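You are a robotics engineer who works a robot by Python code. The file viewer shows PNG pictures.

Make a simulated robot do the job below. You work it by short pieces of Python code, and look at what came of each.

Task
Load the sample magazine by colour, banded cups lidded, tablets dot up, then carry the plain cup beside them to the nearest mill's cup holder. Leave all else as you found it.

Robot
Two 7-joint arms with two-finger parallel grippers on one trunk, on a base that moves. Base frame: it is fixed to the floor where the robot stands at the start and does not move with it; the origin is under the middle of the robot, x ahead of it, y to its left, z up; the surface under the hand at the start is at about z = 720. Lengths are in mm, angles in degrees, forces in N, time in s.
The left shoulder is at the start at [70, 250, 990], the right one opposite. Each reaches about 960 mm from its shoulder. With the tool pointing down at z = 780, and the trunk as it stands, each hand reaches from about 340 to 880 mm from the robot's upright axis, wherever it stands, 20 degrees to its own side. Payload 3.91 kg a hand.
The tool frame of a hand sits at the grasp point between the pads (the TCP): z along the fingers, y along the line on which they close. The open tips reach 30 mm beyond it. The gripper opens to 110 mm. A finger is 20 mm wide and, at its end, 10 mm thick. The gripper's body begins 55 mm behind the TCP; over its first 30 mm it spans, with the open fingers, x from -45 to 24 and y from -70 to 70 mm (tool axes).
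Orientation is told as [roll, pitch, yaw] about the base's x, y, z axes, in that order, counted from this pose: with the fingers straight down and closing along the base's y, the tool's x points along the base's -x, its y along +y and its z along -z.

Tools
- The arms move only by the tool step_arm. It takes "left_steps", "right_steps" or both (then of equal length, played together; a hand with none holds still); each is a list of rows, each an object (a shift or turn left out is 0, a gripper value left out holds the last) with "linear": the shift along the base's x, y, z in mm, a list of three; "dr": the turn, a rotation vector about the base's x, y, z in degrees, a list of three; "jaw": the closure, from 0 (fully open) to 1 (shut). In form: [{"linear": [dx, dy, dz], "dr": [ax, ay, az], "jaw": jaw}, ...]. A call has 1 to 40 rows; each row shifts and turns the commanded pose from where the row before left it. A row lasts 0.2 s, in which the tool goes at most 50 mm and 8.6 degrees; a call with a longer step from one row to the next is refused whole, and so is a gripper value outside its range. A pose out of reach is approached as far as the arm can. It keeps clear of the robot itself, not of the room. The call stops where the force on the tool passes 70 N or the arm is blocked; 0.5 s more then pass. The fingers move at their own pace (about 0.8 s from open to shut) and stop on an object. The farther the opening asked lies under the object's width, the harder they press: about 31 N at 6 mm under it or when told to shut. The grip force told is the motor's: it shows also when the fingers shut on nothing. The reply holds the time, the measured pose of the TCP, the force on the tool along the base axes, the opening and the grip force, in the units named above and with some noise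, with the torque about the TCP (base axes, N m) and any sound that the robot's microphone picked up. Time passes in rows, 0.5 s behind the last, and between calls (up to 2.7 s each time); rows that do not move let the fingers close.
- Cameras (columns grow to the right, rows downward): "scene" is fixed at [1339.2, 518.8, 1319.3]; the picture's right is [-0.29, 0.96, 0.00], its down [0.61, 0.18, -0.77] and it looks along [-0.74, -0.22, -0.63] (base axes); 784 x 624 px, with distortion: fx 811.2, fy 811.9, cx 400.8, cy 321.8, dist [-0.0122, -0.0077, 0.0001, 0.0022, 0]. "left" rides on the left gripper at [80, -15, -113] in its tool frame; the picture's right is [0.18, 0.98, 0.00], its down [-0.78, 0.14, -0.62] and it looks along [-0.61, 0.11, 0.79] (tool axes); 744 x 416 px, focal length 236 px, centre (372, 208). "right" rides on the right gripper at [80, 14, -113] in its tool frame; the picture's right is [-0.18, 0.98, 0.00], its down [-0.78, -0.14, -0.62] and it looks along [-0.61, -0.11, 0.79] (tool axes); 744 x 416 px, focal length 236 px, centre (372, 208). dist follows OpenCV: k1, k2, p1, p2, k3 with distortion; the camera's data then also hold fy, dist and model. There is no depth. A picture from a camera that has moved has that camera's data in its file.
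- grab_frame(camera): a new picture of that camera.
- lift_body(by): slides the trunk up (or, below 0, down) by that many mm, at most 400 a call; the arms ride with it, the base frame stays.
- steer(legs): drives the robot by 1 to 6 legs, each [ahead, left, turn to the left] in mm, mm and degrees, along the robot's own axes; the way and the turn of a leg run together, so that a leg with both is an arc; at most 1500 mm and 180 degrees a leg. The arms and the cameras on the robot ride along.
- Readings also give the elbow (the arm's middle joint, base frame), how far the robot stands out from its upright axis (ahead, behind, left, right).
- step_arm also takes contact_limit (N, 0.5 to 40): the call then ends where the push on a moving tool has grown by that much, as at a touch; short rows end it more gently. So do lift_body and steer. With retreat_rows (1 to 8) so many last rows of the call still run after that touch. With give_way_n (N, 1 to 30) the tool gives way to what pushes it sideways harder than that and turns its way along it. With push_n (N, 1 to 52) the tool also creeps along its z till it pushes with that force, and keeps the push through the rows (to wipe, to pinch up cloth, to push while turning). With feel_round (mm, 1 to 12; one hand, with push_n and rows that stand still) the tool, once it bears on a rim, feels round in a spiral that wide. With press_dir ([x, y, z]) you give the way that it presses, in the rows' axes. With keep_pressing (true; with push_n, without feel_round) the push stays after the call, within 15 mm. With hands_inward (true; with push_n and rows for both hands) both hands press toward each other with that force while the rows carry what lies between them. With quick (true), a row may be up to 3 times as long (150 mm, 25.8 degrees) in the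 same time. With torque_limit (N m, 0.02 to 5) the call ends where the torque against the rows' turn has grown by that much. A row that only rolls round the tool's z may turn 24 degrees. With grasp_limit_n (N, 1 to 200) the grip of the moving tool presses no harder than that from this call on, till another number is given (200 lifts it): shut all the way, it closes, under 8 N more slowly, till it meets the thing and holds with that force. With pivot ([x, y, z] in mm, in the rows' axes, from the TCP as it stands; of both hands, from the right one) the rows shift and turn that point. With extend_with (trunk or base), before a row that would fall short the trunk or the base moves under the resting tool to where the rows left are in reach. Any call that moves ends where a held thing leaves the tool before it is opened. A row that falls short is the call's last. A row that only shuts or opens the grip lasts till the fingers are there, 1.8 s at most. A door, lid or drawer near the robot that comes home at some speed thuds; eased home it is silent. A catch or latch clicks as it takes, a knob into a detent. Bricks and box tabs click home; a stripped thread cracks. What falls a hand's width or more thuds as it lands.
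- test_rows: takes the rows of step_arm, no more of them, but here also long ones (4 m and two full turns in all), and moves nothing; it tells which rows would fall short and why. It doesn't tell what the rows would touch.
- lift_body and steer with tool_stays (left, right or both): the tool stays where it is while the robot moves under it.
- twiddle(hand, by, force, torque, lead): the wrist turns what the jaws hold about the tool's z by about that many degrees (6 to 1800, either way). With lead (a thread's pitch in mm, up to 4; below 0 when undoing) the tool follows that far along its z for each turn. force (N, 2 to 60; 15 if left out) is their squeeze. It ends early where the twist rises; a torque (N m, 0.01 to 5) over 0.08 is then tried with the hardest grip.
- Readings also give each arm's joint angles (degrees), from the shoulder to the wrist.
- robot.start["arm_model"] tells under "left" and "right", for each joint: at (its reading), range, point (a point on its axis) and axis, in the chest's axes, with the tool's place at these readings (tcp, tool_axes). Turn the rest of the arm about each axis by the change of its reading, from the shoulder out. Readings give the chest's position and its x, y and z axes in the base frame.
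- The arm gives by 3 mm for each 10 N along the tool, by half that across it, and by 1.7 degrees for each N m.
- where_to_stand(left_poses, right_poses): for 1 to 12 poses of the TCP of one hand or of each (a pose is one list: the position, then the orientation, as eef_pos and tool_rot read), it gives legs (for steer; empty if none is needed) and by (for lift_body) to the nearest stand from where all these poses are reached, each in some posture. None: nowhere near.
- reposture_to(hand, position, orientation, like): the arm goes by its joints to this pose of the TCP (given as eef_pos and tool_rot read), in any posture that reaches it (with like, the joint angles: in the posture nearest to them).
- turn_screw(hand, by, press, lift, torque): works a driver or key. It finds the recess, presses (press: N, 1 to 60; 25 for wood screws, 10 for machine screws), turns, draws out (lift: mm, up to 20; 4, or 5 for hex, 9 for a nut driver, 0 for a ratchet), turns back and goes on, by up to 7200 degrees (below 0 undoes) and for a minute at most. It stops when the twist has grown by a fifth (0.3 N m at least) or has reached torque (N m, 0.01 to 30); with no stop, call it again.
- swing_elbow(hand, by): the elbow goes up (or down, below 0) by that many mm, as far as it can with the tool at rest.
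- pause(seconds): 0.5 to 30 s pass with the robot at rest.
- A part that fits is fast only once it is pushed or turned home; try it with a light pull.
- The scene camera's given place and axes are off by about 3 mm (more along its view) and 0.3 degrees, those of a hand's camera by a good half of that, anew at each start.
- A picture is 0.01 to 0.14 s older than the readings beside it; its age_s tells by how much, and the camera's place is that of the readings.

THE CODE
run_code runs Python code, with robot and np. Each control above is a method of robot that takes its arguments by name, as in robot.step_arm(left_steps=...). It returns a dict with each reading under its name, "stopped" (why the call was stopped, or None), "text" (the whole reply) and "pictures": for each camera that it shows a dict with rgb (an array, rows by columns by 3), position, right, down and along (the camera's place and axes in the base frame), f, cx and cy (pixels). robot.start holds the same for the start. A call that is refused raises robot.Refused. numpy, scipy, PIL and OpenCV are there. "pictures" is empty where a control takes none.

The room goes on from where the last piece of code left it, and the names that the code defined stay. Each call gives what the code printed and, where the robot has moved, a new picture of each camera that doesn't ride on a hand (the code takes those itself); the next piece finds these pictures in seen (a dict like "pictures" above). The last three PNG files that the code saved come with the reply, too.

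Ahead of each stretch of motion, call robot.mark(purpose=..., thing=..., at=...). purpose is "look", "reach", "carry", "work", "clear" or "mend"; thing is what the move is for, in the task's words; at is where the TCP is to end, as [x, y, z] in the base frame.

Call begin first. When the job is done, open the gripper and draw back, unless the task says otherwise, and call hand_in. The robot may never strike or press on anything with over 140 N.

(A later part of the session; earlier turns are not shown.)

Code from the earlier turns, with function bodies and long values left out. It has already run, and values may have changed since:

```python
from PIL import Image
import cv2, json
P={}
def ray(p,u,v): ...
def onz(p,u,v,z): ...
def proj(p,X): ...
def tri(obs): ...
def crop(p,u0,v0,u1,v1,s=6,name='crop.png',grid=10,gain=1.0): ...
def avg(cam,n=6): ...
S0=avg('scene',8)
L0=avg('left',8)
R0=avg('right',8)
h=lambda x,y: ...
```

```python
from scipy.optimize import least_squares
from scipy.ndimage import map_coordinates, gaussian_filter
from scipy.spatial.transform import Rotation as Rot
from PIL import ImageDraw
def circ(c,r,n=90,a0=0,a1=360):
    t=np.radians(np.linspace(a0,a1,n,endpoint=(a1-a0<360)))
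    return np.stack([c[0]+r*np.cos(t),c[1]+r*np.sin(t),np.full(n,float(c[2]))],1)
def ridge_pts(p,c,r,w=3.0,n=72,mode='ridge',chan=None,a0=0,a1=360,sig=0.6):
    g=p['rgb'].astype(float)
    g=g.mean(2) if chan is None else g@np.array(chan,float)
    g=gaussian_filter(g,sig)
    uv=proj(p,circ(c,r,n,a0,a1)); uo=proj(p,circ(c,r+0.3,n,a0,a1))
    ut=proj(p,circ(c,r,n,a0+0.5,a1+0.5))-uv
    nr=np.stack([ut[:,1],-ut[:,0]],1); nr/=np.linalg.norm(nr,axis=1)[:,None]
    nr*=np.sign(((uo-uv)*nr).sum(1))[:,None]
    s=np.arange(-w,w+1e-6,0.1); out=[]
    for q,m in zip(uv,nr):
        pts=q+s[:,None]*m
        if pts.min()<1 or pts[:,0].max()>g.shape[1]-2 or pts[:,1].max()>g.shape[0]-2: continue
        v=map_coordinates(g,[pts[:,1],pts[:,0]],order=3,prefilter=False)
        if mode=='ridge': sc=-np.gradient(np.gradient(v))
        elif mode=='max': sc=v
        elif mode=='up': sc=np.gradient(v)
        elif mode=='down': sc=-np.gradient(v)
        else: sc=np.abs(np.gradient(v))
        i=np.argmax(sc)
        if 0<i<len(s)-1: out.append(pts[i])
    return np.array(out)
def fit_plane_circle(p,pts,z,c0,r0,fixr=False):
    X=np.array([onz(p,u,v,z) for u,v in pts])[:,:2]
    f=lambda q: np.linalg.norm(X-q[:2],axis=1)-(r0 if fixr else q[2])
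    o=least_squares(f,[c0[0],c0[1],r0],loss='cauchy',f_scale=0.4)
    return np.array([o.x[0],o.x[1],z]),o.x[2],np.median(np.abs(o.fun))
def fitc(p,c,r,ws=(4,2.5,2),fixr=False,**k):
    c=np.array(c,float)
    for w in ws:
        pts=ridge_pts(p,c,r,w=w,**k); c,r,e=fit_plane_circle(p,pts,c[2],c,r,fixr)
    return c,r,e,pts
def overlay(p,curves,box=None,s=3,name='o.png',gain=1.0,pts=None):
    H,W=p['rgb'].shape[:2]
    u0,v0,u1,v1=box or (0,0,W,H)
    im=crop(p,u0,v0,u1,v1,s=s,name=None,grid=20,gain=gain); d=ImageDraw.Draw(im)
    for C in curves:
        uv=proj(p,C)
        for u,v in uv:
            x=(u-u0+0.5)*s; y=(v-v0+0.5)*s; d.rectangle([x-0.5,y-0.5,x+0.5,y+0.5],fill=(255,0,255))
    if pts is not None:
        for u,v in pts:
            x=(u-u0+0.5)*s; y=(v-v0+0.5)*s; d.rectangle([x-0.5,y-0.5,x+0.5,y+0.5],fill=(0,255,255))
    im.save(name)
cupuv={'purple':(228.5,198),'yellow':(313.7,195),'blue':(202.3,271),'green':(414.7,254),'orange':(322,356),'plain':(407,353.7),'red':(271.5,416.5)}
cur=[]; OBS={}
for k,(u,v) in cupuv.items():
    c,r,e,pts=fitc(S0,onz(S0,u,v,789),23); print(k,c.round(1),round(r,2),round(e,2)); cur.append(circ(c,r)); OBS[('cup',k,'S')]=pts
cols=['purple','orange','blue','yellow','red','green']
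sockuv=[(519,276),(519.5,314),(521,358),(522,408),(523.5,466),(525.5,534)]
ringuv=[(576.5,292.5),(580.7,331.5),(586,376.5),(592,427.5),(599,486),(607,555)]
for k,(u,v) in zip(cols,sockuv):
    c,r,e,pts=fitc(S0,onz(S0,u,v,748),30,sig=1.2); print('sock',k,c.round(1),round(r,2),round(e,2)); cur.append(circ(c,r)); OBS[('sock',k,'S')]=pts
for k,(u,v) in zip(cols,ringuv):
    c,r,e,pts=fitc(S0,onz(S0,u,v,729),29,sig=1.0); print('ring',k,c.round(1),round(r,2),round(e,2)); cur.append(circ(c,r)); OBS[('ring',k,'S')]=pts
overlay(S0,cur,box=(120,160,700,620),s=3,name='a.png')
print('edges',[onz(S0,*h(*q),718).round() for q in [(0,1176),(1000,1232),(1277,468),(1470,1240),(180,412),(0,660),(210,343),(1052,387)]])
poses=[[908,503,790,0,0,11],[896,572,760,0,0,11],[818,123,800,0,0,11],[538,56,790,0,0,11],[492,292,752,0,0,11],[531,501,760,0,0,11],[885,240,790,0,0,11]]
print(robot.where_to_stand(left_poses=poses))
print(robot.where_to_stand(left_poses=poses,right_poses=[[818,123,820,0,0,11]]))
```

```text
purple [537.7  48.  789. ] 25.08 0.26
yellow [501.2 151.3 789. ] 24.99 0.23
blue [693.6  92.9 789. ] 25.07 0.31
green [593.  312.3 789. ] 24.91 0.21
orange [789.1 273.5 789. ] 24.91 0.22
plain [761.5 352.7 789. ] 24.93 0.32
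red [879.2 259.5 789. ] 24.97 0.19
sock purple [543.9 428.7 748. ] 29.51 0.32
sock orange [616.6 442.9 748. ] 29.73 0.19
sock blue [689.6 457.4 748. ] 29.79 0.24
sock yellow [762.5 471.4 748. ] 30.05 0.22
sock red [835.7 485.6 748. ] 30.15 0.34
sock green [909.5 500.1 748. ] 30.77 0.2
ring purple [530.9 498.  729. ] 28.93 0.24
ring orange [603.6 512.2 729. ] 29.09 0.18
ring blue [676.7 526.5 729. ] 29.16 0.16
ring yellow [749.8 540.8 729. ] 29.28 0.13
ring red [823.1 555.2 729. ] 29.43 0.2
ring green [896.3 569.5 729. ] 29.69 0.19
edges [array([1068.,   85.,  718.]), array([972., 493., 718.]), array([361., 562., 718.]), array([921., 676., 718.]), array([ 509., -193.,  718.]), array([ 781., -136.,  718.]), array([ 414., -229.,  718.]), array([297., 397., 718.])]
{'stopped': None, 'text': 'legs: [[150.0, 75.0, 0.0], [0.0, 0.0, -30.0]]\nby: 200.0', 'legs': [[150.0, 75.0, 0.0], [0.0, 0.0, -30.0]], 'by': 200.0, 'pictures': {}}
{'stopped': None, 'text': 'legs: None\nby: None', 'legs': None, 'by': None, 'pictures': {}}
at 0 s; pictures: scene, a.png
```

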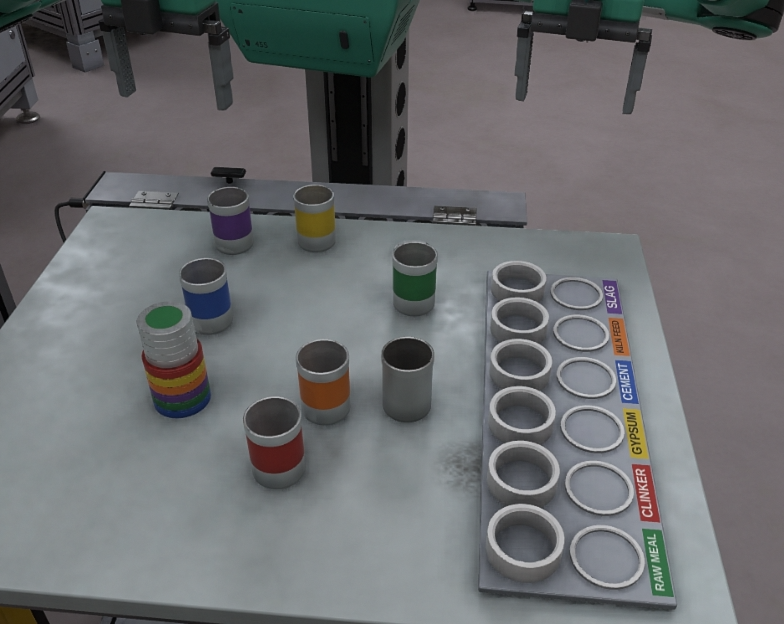

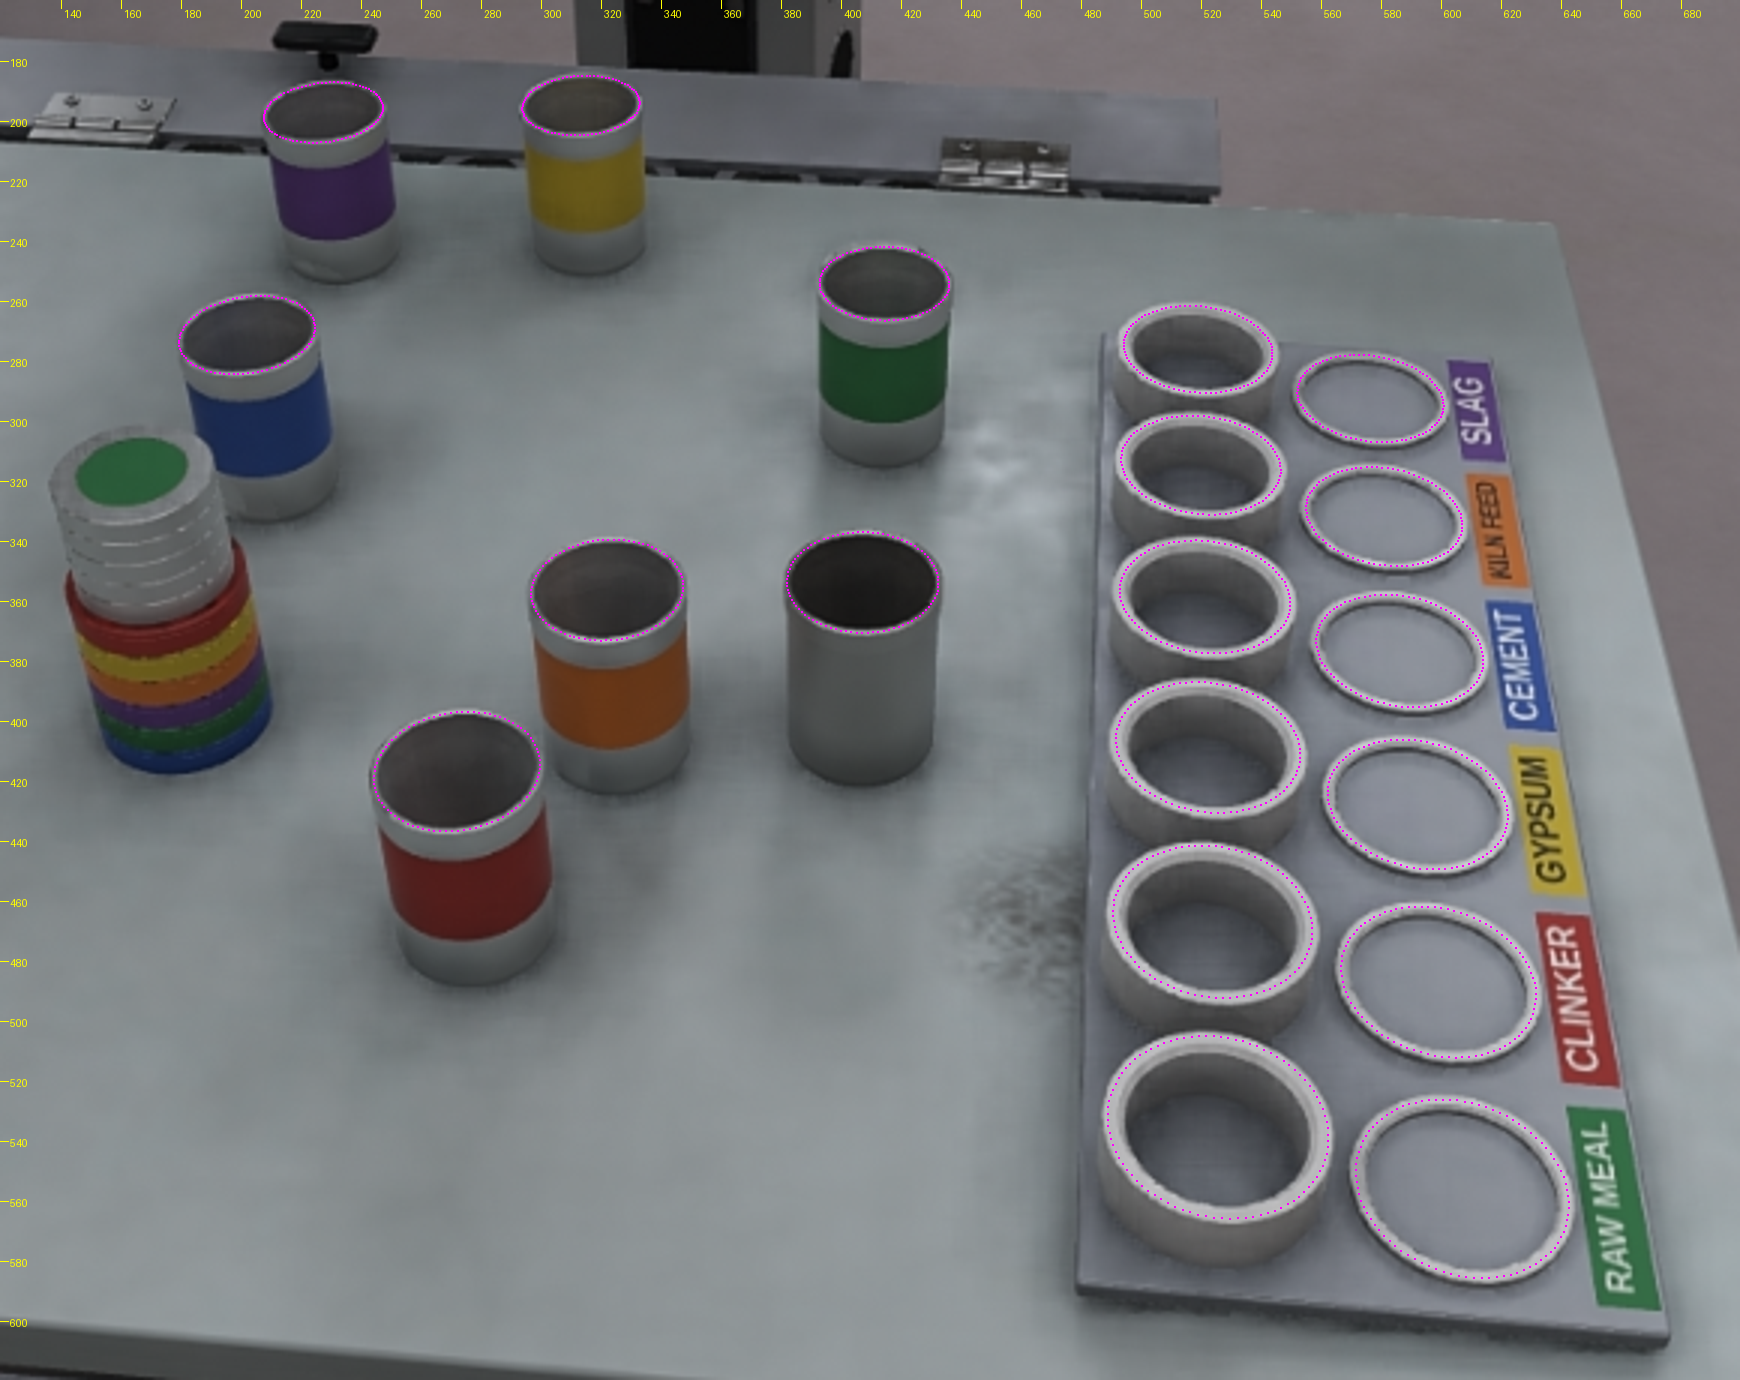

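```python
AM=robot.start['arm_model']
def fk(hand,q):
    m=AM[hand]; R=np.eye(3); t=np.zeros(3); pts=[]
    for i in range(7):
        ax=np.array(m['axis'][i]); ax=ax/np.linalg.norm(ax); p0=np.array(m['point'][i])
        pts.append(R@p0+t)
        Ri=Rot.from_rotvec(ax*np.radians(q[i]-m['at'][i])).as_matrix()
        t=R@(p0-Ri@p0)+t; R=R@Ri
    return R@np.array(m['tcp'])+t, R@np.array(m['tool_axes']).T, np.array(pts)
R_DOWN=np.diag([-1.,1,-1])
def rpy2R(rpy): return Rot.from_euler('xyz',rpy,degrees=True).as_matrix()@R_DOWN
def R2rpy(R): return Rot.from_matrix(R@R_DOWN.T).as_euler('xyz',degrees=True)
def ik(hand,pos,R,stand,q0=None,wreg=0.02):
    bx,by,hd,cz=stand
    Rb=Rot.from_euler('z',hd,degrees=True).as_matrix()
    p=Rb.T@(np.array(pos,float)-[bx,by,cz]); Rl=Rb.T@R
    rg=np.array(AM[hand]['range']); q0=np.clip(np.array(q0 if q0 is not None else AM[hand]['at'],float),rg[:,0]+1,rg[:,1]-1)
    def f(q):
        t,Rq,_=fk(hand,q)
        return np.r_[t-p,Rot.from_matrix(Rq@Rl.T).as_rotvec()*300,wreg*(q-q0)]
    o=least_squares(f,q0,bounds=(rg[:,0],rg[:,1]))
    return o.x,np.linalg.norm(o.fun[:6])
for hd in ['left','right']:
    pts=fk(hd,AM[hd]['at'])[2]; print(np.linalg.norm(pts[3]-pts[1]),np.linalg.norm(pts[5]-pts[3]))
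for name,kw in {
 'far ring':dict(left_poses=[[896,572,760,0,0,11]]),
 'far ring+stackR':dict(left_poses=[[896,572,760,0,0,11]],right_poses=[[818,123,820,0,0,30]]),
 'stackR':dict(right_poses=[[818,123,820,0,0,30]]),
 'R far':dict(right_poses=[[909,500,790,0,0,30]]),
 'L far':dict(left_poses=[[1000,200,790,0,0,0]]),
 'both far':dict(left_poses=[[900,400,790,0,0,0]],right_poses=[[950,0,790,0,0,0]]),
 'both far2':dict(left_poses=[[950,400,790,0,0,0]],right_poses=[[1020,0,790,0,0,0]]),
 'all':dict(left_poses=[[909,500,790,0,0,11],[896,570,760,0,0,11],[818,123,800,0,0,11],[531,501,760,0,0,11]],right_poses=[[818,123,820,0,0,30]]),
}.items():
    print(name,robot.where_to_stand(**kw)['text'].replace('\n',' '))
crop(L0,300,0,744,416,s=3,name='a.png',grid=20,gain=1.4)
crop(R0,0,0,372,416,s=3,name='b.png',grid=20,gain=1.4)
crop(S0,0,0,784,230,s=2,name='c.png',grid=20,gain=1.4)
```

```text
400.5354915609851 370.5738522885823
400.488339405781 370.54696058664416
far ring legs: [[150.0, 75.0, 0.0], [0.0, 0.0, -30.0]] by: 0.0
far ring+stackR legs: [[525.0, 900.0, 0.0], [0.0, 0.0, -15.0]] by: 100.0
stackR legs: [[150.0, 75.0, 0.0], [0.0, 0.0, 15.0]] by: 0.0
R far legs: [[75.0, 375.0, 0.0], [0.0, 0.0, 60.0]] by: 0.0
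L far legs: [[150.0, 0.0, 0.0], [0.0, 0.0, -60.0]] by: 0.0
both far legs: None by: None
both far2 legs: None by: None
all legs: None by: None
at 0 s; pictures: scene, a.png, b.png, c.png
```

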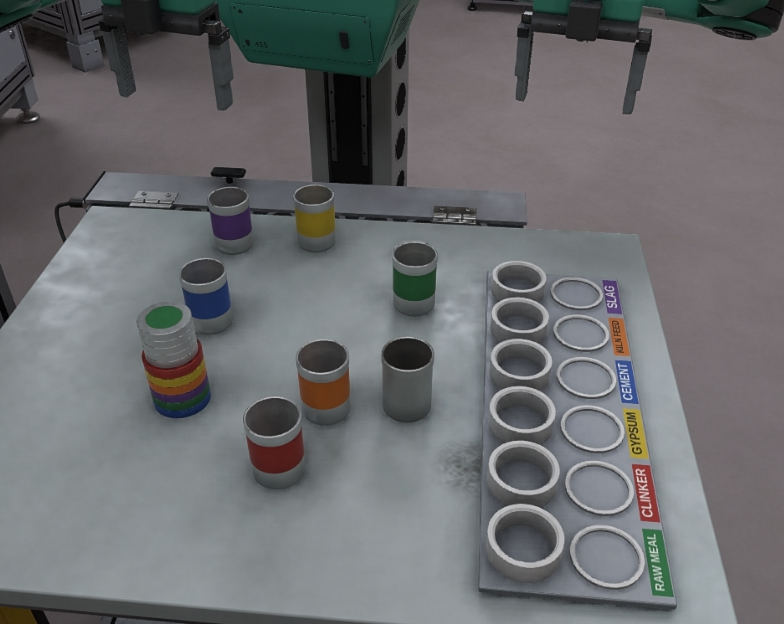

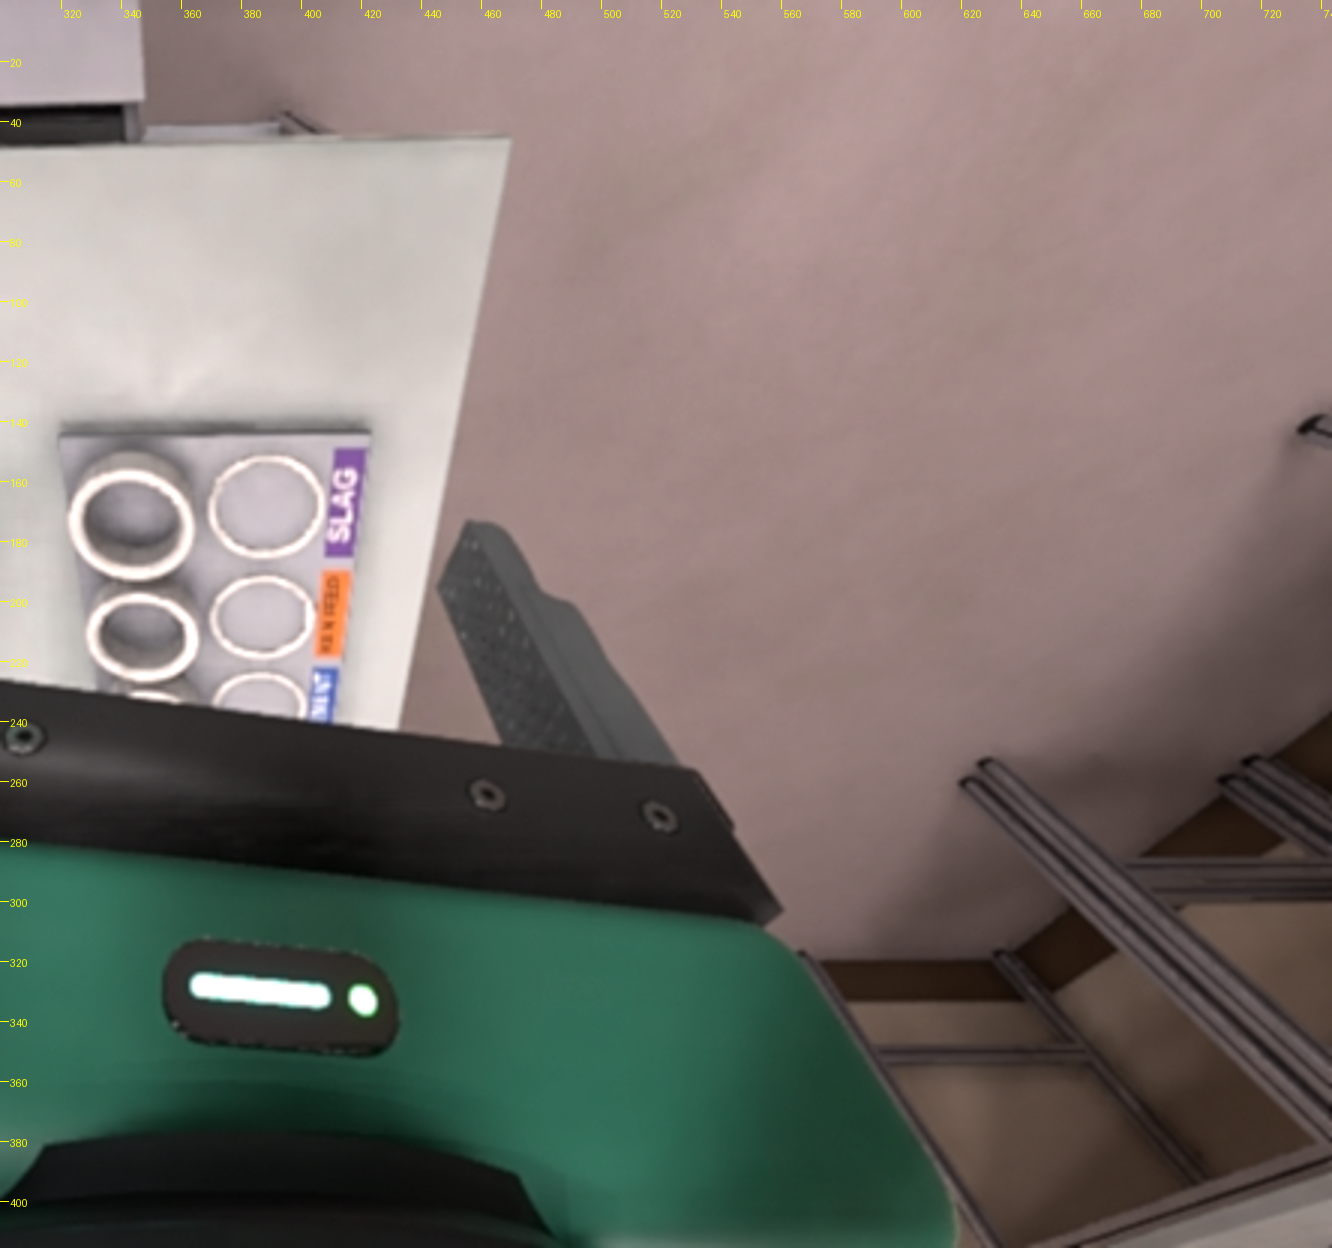

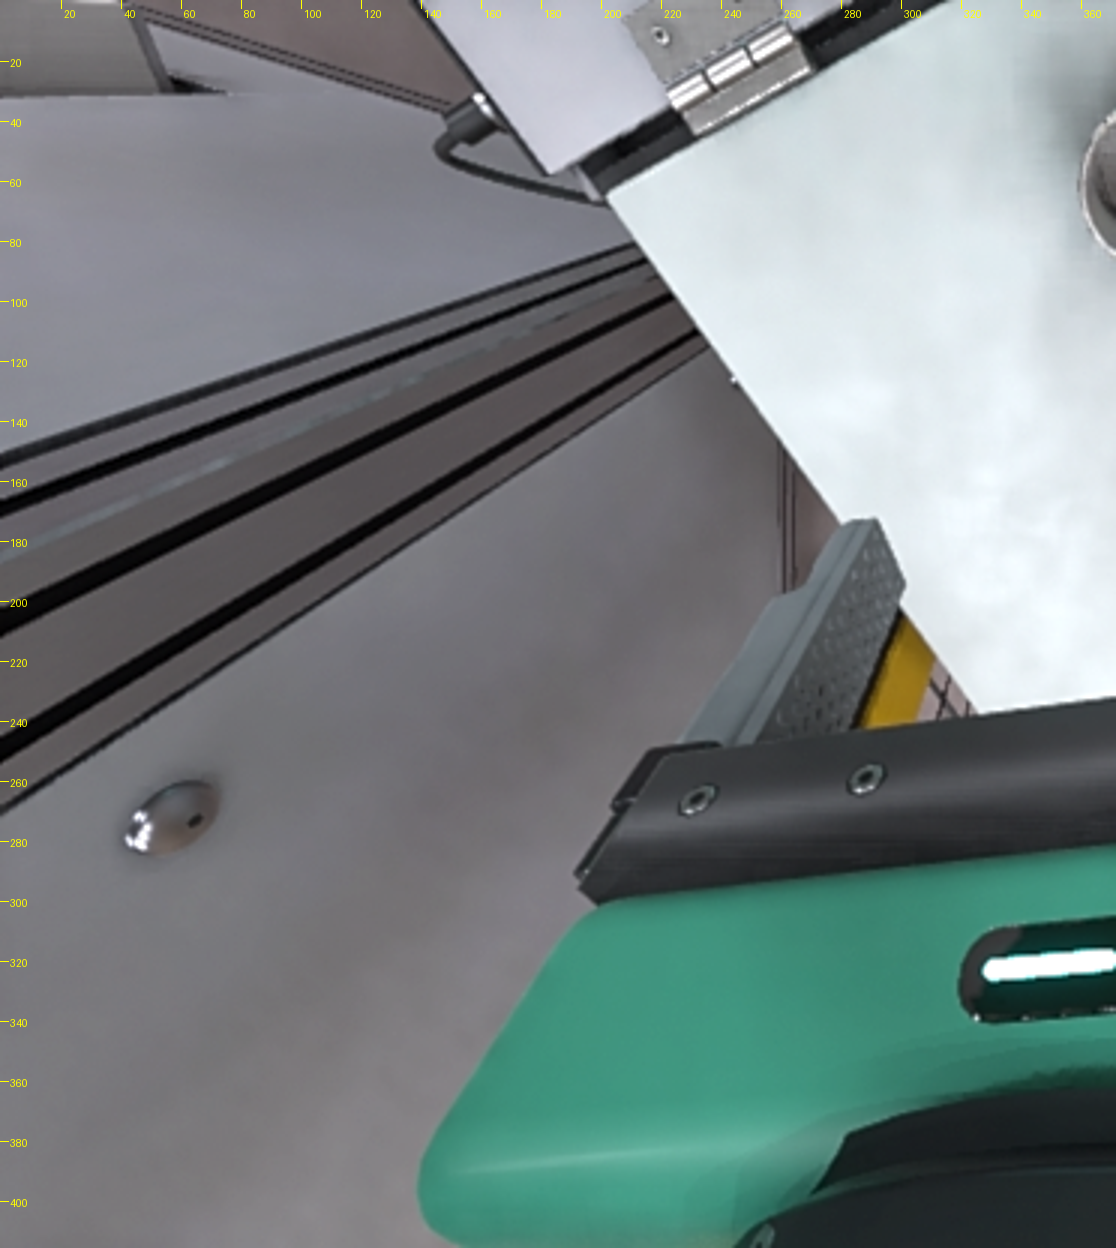

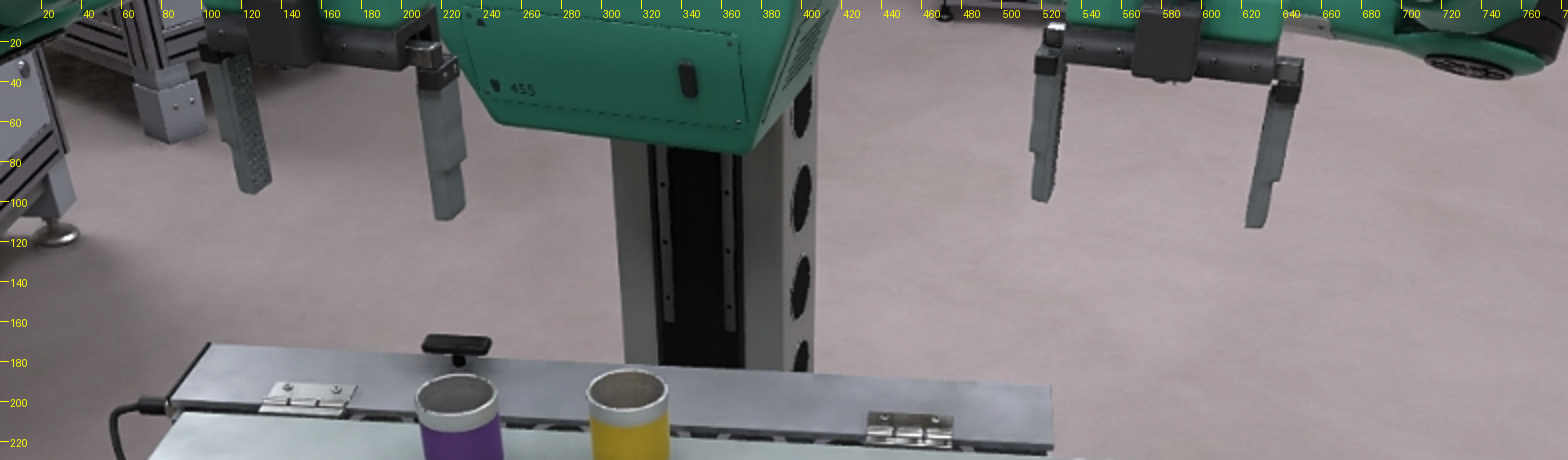

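```python
def ab(X): 
    X=np.array(X,float); return np.array([X[...,0]*0.9813+X[...,1]*0.1925,-X[...,0]*0.1925+X[...,1]*0.9813]).T
for q in [(0,155),(0,168),(0,210),(0,255),(0,270),(57,272),(47,30),(75,30),(258,160),(258,190)]:
    d=ray(R0,*q); print(q,'az',np.degrees(np.arctan2(d[1],d[0])).round(1),'el',np.degrees(np.arcsin(d[2])).round(1), onz(R0,*q,0).round() if d[2]<-0.1 else '')
for q in [(2,270),(14,308),(28,118),(88,68),(472,8)]:
    d=ray(S0,*q); print(q,'az',np.degrees(np.arctan2(d[1],d[0])).round(1),onz(S0,*q,0).round(),onz(S0,*q,720).round())
X,res=tri([(S0,*h(175,400)),(R0,183,57)]); print('cover corner',X,res)
X,res=tri([(S0,*h(1052,445)),(L0,347,33)]); print('cover corner L',X,res)
# chest lower edge
for q in [(250,62),(375,76)]:
    for z in (820,850,880): print(q,z,onz(S0,*q,z).round())
crop(S0,0,150,160,400,s=4,name='a.png',grid=20,gain=1.6)
crop(R0,520,220,744,416,s=5,name='b.png',grid=20,gain=1.5)
crop(L0,0,160,200,416,s=4,name='c.png',grid=20,gain=1.5)
```

```text
(0, 155) az -84.8 el -29.6 [  678. -1843.     0.]
(0, 168) az -83.4 el -28.5 [  737. -1924.     0.]
(0, 210) az -78.8 el -24.9 [  959. -2234.     0.]
(0, 255) az -74.2 el -20.8 [ 1278. -2679.     0.]
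(0, 270) az -72.8 el -19.5 [ 1410. -2864.     0.]
(57, 272) az -68.5 el -21.7 [ 1505. -2480.     0.]
(47, 30) az -99.5 el -42.3 [  310. -1117.     0.]
(75, 30) az -99.4 el -44.9 [  329. -1016.     0.]
(258, 160) az -57.0 el -54.1 [ 933. -604.    0.]
(258, 190) az -51.4 el -48.7 [1100. -688.    0.]
(2, 270) az -132.1 [ -110. -1085.     0.] [ 681. -210.  720.]
(14, 308) az -132.0 [  27. -941.    0.] [ 743. -144.  720.]
(28, 118) az -137.0 [ -968. -1631.     0.] [ 291. -458.  720.]
(88, 68) az -141.6 [-1452. -1690.     0.] [  71. -485.  720.]
(472, 8) az -168.3 [-2643.  -307.     0.] [-470.  144.  720.]
cover corner [ 497.01867136 -199.84366142  717.62040608] [np.float64(4.988094551039256), np.float64(4.988094551039353)]
cover corner L [369.52932311 413.66268238 714.21603548] [np.float64(3.4289712318109866), np.float64(3.428971231811007)]
(250, 62) 820 [189. -79. 820.]
(250, 62) 850 [258. -43. 850.]
(250, 62) 880 [327.  -7. 880.]
(375, 76) 820 [186. 132. 820.]
(375, 76) 850 [255. 156. 850.]
(375, 76) 880 [325. 179. 880.]
at 0 s; pictures: a.png, b.png, c.png
```

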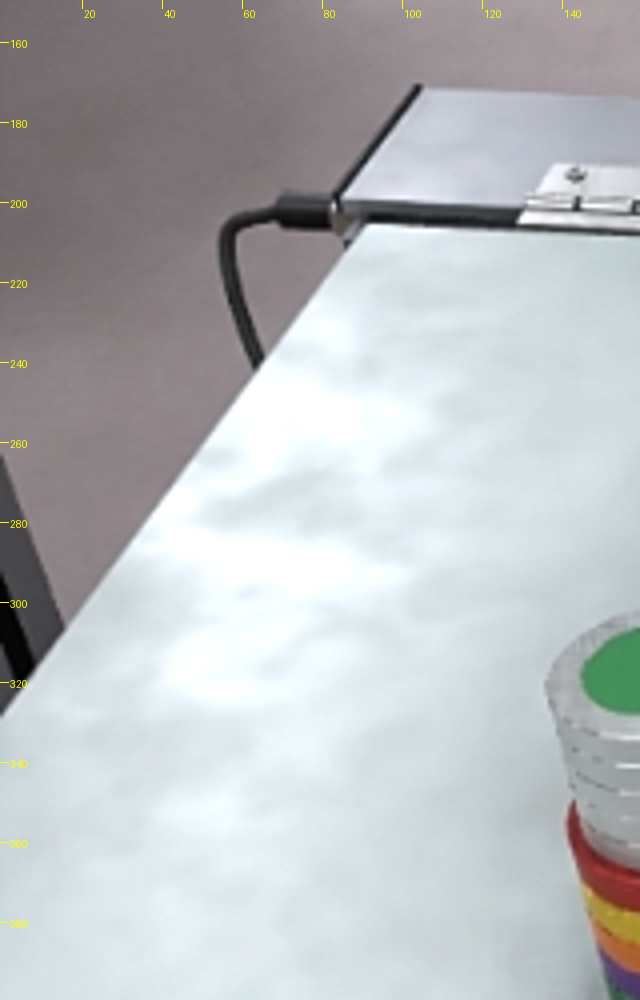

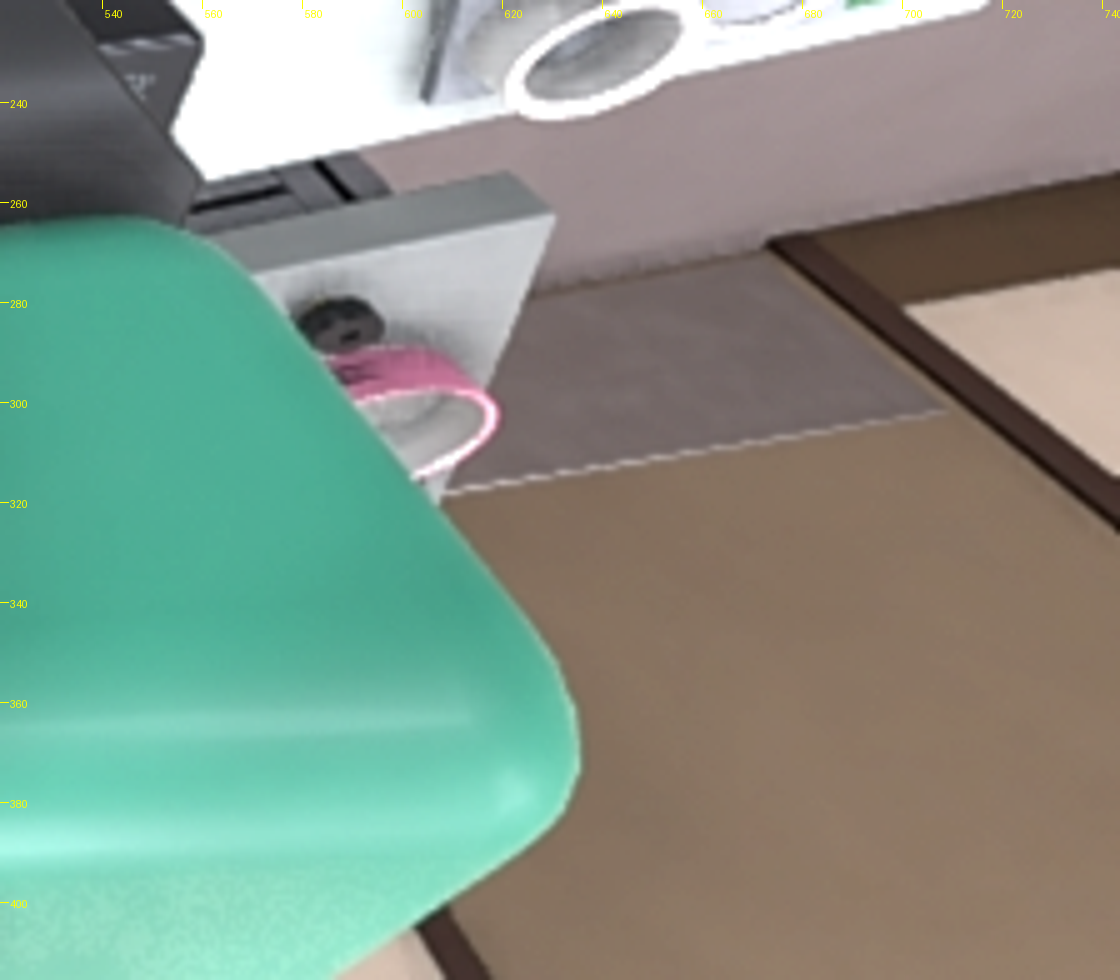

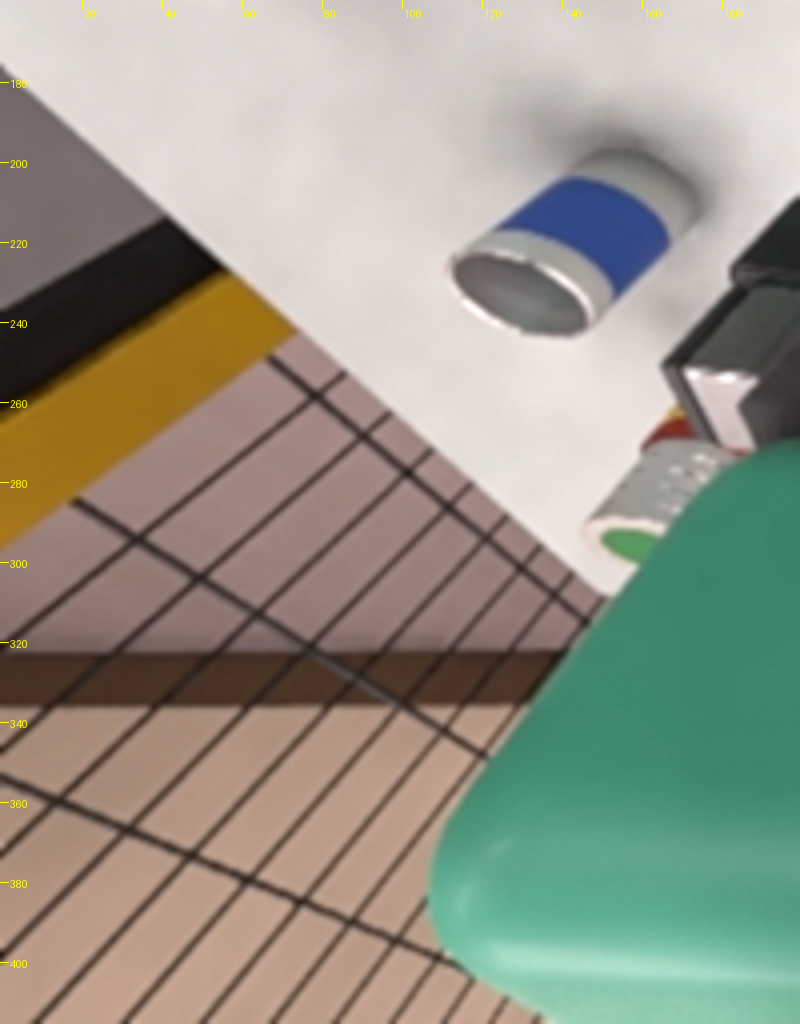

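```python
ST={}
def upd(r,show=True):
    ST.update({k:v for k,v in r.items() if k not in('pictures',)})
    if show:
        print('t',r.get('time_s'),'stopped:',r.get('stopped'))
        for hd in('left','right'):
            if hd+'_eef_pos' in r: print(' ',hd,r[hd+'_eef_pos'],r[hd+'_tool_rot'],'F',r[hd+'_wrist_force'],'gap',r[hd+'_finger_gap'],r[hd+'_finger_force'],'elb',r.get(hd+'_elbow'))
    return r
r0=robot.grab_frame(camera='left'); print(r0.keys())
robot.mark(purpose='reach',thing='tablets and cups of the sample magazine',at=[573,634,955])
r=upd(robot.steer(legs=[[100,208,-5]])); print(r['text'])
S1=avg('scene',6); L1=avg('left',6); R1=avg('right',6)
crop(L1,0,0,744,416,s=2,name='a.png',grid=40); crop(R1,0,0,744,416,s=2,name='b.png',grid=40)
```

```text
dict_keys(['stopped', 'text', 'taken', 'pictures'])
t 2.1 stopped: None
  left [580.1, 624.1, 954.0] [-0.1, 0.2, -4.7] F [1.3, -0.1, -0.1] gap 109.8 0.1 elb [315.0, 827.4, 982.7]
  right [694.6, 191.6, 968.4] [-0.2, 0.2, -4.7] F [0.4, 0.2, -0.6] gap 110.0 0.2 elb [549.6, -114.6, 1005.2]
time_s: 2.1
left_eef_pos: [580.1, 624.1, 954.0]
left_tool_rot: [-0.1, 0.2, -4.7]
left_wrist_force: [1.3, -0.1, -0.1]
left_torque: [-0.01, 0.02, -0.02]
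left_finger_gap: 109.8
left_finger_force: 0.1
left_joint angles: [78.6, 80.5, -51.5, 115.4, 100.6, -115.2, 36.6]
left_elbow: [315.0, 827.4, 982.7]
right_eef_pos: [694.6, 191.6, 968.4]
right_tool_rot: [-0.2, 0.2, -4.7]
right_wrist_force: [0.4, 0.2, -0.6]
right_torque: [0.0, -0.02, -0.01]
right_finger_gap: 110.0
right_finger_force: 0.2
right_joint angles: [90.7, 6.8, -64.6, 81.0, 86.4, -115.3, 73.6]
right_elbow: [549.6, -114.6, 1005.2]
trunk travel left (down, up): [-425.0, 515.0]
robot x, y, heading: [109.3, 201.5, -5.1]
stands out: [637.0, 290.0, 721.0, 356.0]
chest position: [111.6, 203.6, 989.2]
chest axes: [[0.9965, -0.083, -0.0038], [0.083, 0.9966, -0.0024], [0.004, 0.0021, 1.0]]
at 2 s; pictures: scene, a.png, b.png
```

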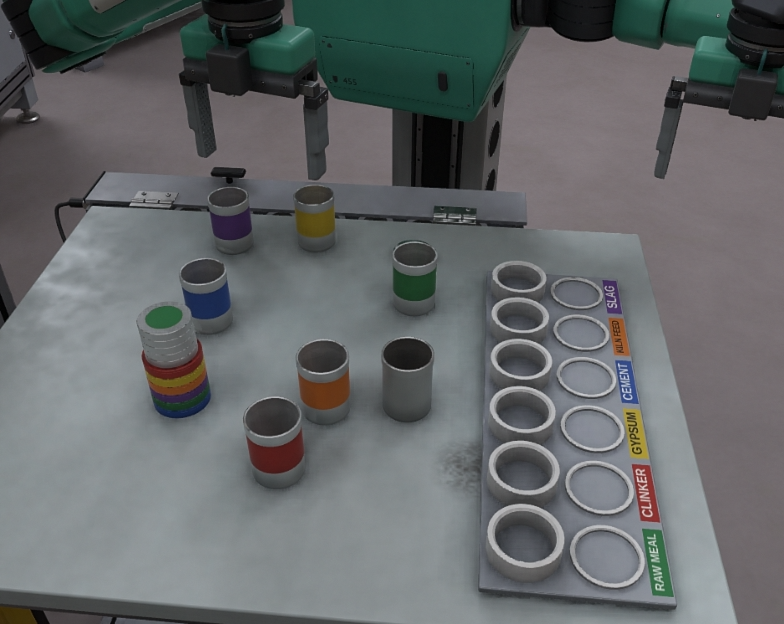

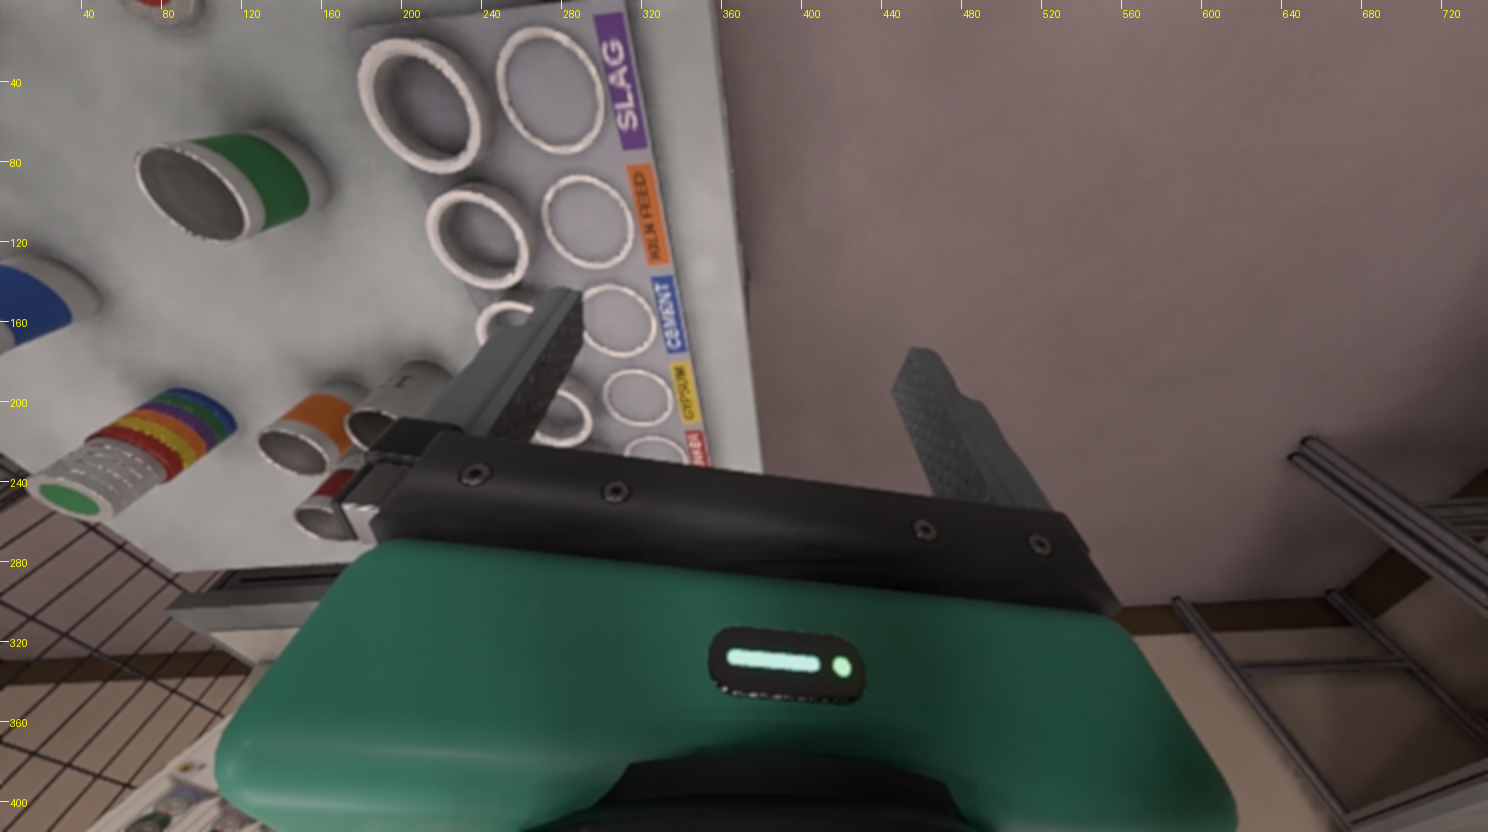

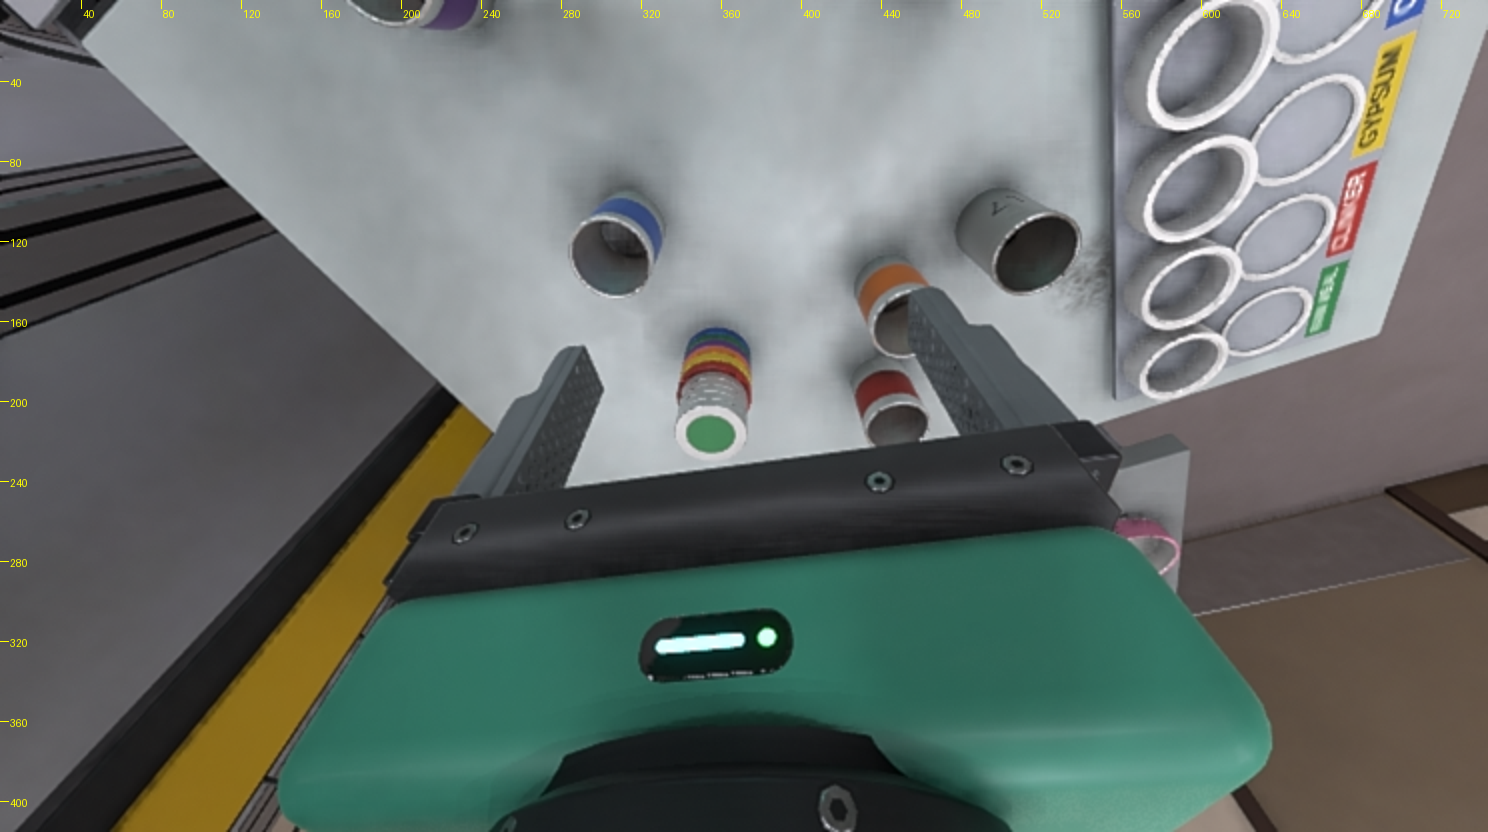

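```python
CAL={'S':np.zeros(6),'L':np.zeros(6),'R':np.zeros(6)}
def corr(p,kind,d=None):
    d=CAL[kind] if d is None else d
    R=np.array([p['right'],p['down'],p['along']],float).T
    U,_,Vt=np.linalg.svd(R); R=U@Vt
    q=dict(p); q['position']=np.array(p['position'],float)+R@d[:3]
    R2=R@Rot.from_rotvec(np.radians(d[3:])).as_matrix()
    q['right'],q['down'],q['along']=R2.T
    return q
views={'S0':(S0,'S'),'L0':(L0,'L'),'R0':(R0,'R'),'L1':(L1,'L'),'R1':(R1,'R')}
init={}
for k,(u,v) in cupuv.items(): init['cup_'+k]=(onz(S0,u,v,789),25)
for k,(u,v) in zip(cols,sockuv): init['sock_'+k]=(onz(S0,u,v,748),30)
for k,(u,v) in zip(cols,ringuv): init['ring_'+k]=(onz(S0,u,v,729),29)
init['dot_green']=(onz(S0,163.5,316.7,824),17.5); init['dot_red']=(onz(L0,*h(497,241),728),17.5)
want={
 'S0':{k:None for k in init if k!='dot_red'},
 'L0':{'cup_blue':(262,465),'cup_purple':(70,272),'cup_yellow':(224,243),'sock_purple':(688,347),'sock_orange':(695,423),'ring_purple':(777,337),'ring_orange':(775,411),'dot_red':(497,241)},
 'R0':{'cup_blue':(860,358),'cup_purple':(767,121),'cup_green':(1261,134),'cup_plain':(1212,380),'sock_green':(1281,461),'sock_red':(1307,403),'sock_yellow':(1336,333),'sock_blue':(1374,243),'sock_orange':(1421,126)},
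 'L1':{'cup_green':(193,190),'cup_orange':(294,449),'sock_purple':(420,105),'sock_orange':(478,237),'ring_purple':(551,90),'ring_orange':(587,221),'ring_blue':(617,319),'ring_yellow':(638,397),'dot_green':(69,499)},
 'R1':{'cup_blue':(612,255),'cup_plain':(1037,254),'sock_green':(1183,366),'sock_red':(1190,287),'sock_yellow':(1199,188),'sock_blue':(1212,62),'ring_green':(1268,321),'ring_red':(1286,236),'ring_yellow':(1309,129),'dot_green':(711,433)},
}
DATA=[]
def extract(p,name,c,r,scene):
    if name.startswith('dot'):
        ch=(-1,2,-1) if 'green' in name else (2,-1,-1)
        return fitc(p,c,r,ws=(3,2,2),mode='down',chan=ch)
    sig=0.6 if name.startswith('cup') else (1.5 if name.startswith('sock') else 1.0)
    return fitc(p,c,r,ws=(3,2.5,2),sig=sig)
for vn,w in want.items():
    p,kind=views[vn]
    for name,uv in w.items():
        c0,r0=init[name]
        if uv is not None: c0=onz(p,*h(*uv),c0[2])
        c,r,e,pts=extract(p,name,c0,r0,vn=='S0')
        DATA.append(dict(view=vn,name=name,c=c,r=r,uv=proj(p,c)[0],w=1.0))
        if vn!='S0': print(vn,name,c.round(1),round(r,1),round(e,2),len(pts),(c-init[name][0]).round(1)[:2])
```

```text
L0 cup_blue [694.6 102.2 789. ] 25.0 0.53 72 [1.  8.9]
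L0 cup_purple [539.8  57.5 789. ] 24.8 0.23 72 [-0.2  6.8]
L0 cup_yellow [501.9 158.9 789. ] 24.8 0.14 72 [-0.2  6.5]
L0 sock_purple [546.  434.9 748. ] 29.2 0.16 72 [1.5 5.8]
L0 sock_orange [619.1 448.6 748. ] 29.1 0.23 72 [2.6 6. ]
L0 ring_purple [533.2 504.3 729. ] 29.2 0.2 72 [1.5 5.9]
L0 ring_orange [606.7 518.4 729. ] 29.1 0.21 72 [2.7 6.2]
L0 dot_red [493.9 291.  728. ] 16.7 0.02 72 [ 0.9 -0.6]
R0 cup_blue [694.8 104.7 789. ] 24.9 0.28 72 [ 1.2 11.4]
R0 cup_purple [540.2  60.4 789. ] 24.3 0.22 72 [0.2 9.7]
R0 cup_green [594.  320.4 789. ] 24.7 0.15 72 [0.8 7.6]
R0 cup_plain [762.2 360.8 789. ] 25.0 0.36 72 [0. 8.]
R0 sock_green [911.9 509.6 748. ] 28.9 0.3 72 [2.6 9.5]
R0 sock_red [838.6 494.9 748. ] 29.0 0.31 72 [2.8 9.4]
R0 sock_yellow [765.3 480.8 748. ] 29.3 0.26 72 [2.7 9.6]
R0 sock_blue [692.  466.6 748. ] 29.5 0.29 72 [2.4 9.3]
R0 sock_orange [618.5 452.4 748. ] 29.6 0.45 62 [2.1 9.8]
L1 cup_green [592.6 318.8 789. ] 24.8 0.14 72 [-0.7  6.1]
L1 cup_orange [788.6 280.7 789. ] 24.9 0.3 72 [-0.7  7.1]
L1 sock_purple [544.  433.4 748. ] 29.8 0.45 72 [-0.5  4.3]
L1 sock_orange [617.4 448.2 748. ] 29.4 0.31 72 [0.9 5.6]
L1 ring_purple [530.7 502.9 729. ] 29.4 0.14 72 [-1.1  4.5]
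L1 ring_orange [604.2 517.3 729. ] 29.2 0.14 72 [0.3 5.2]
L1 ring_blue [677.7 531.4 729. ] 29.1 0.21 68 [0.2 4.7]
L1 ring_yellow [751.  545.5 729. ] 29.0 0.21 72 [0.6 4.6]
L1 dot_green [819.  129.7 824. ] 16.5 0.22 72 [3. 9.]
R1 cup_blue [696.1 104.  789. ] 24.6 0.16 72 [ 2.6 10.7]
R1 cup_plain [761.7 358.1 789. ] 24.6 0.26 72 [-0.5  5.3]
R1 sock_green [909.9 505.  748. ] 29.1 0.25 72 [0.7 4.9]
R1 sock_red [837.  490.7 748. ] 29.1 0.24 72 [1.2 5.1]
R1 sock_yellow [764.4 476.7 748. ] 29.4 0.25 72 [1.9 5.5]
R1 sock_blue [692.1 462.5 748. ] 29.5 0.23 59 [2.5 5.2]
R1 ring_green [897.4 574.4 729. ] 28.9 0.24 72 [1.  4.7]
R1 ring_red [824.1 560.1 729. ] 28.8 0.21 72 [1.2 4.8]
R1 ring_yellow [751.3 545.7 729. ] 28.9 0.2 72 [1.  4.7]
R1 dot_green [820.1 132.  824. ] 16.8 0.03 72 [ 4.1 11.2]
at 2 s; pictures: none, as the robot has not moved
```

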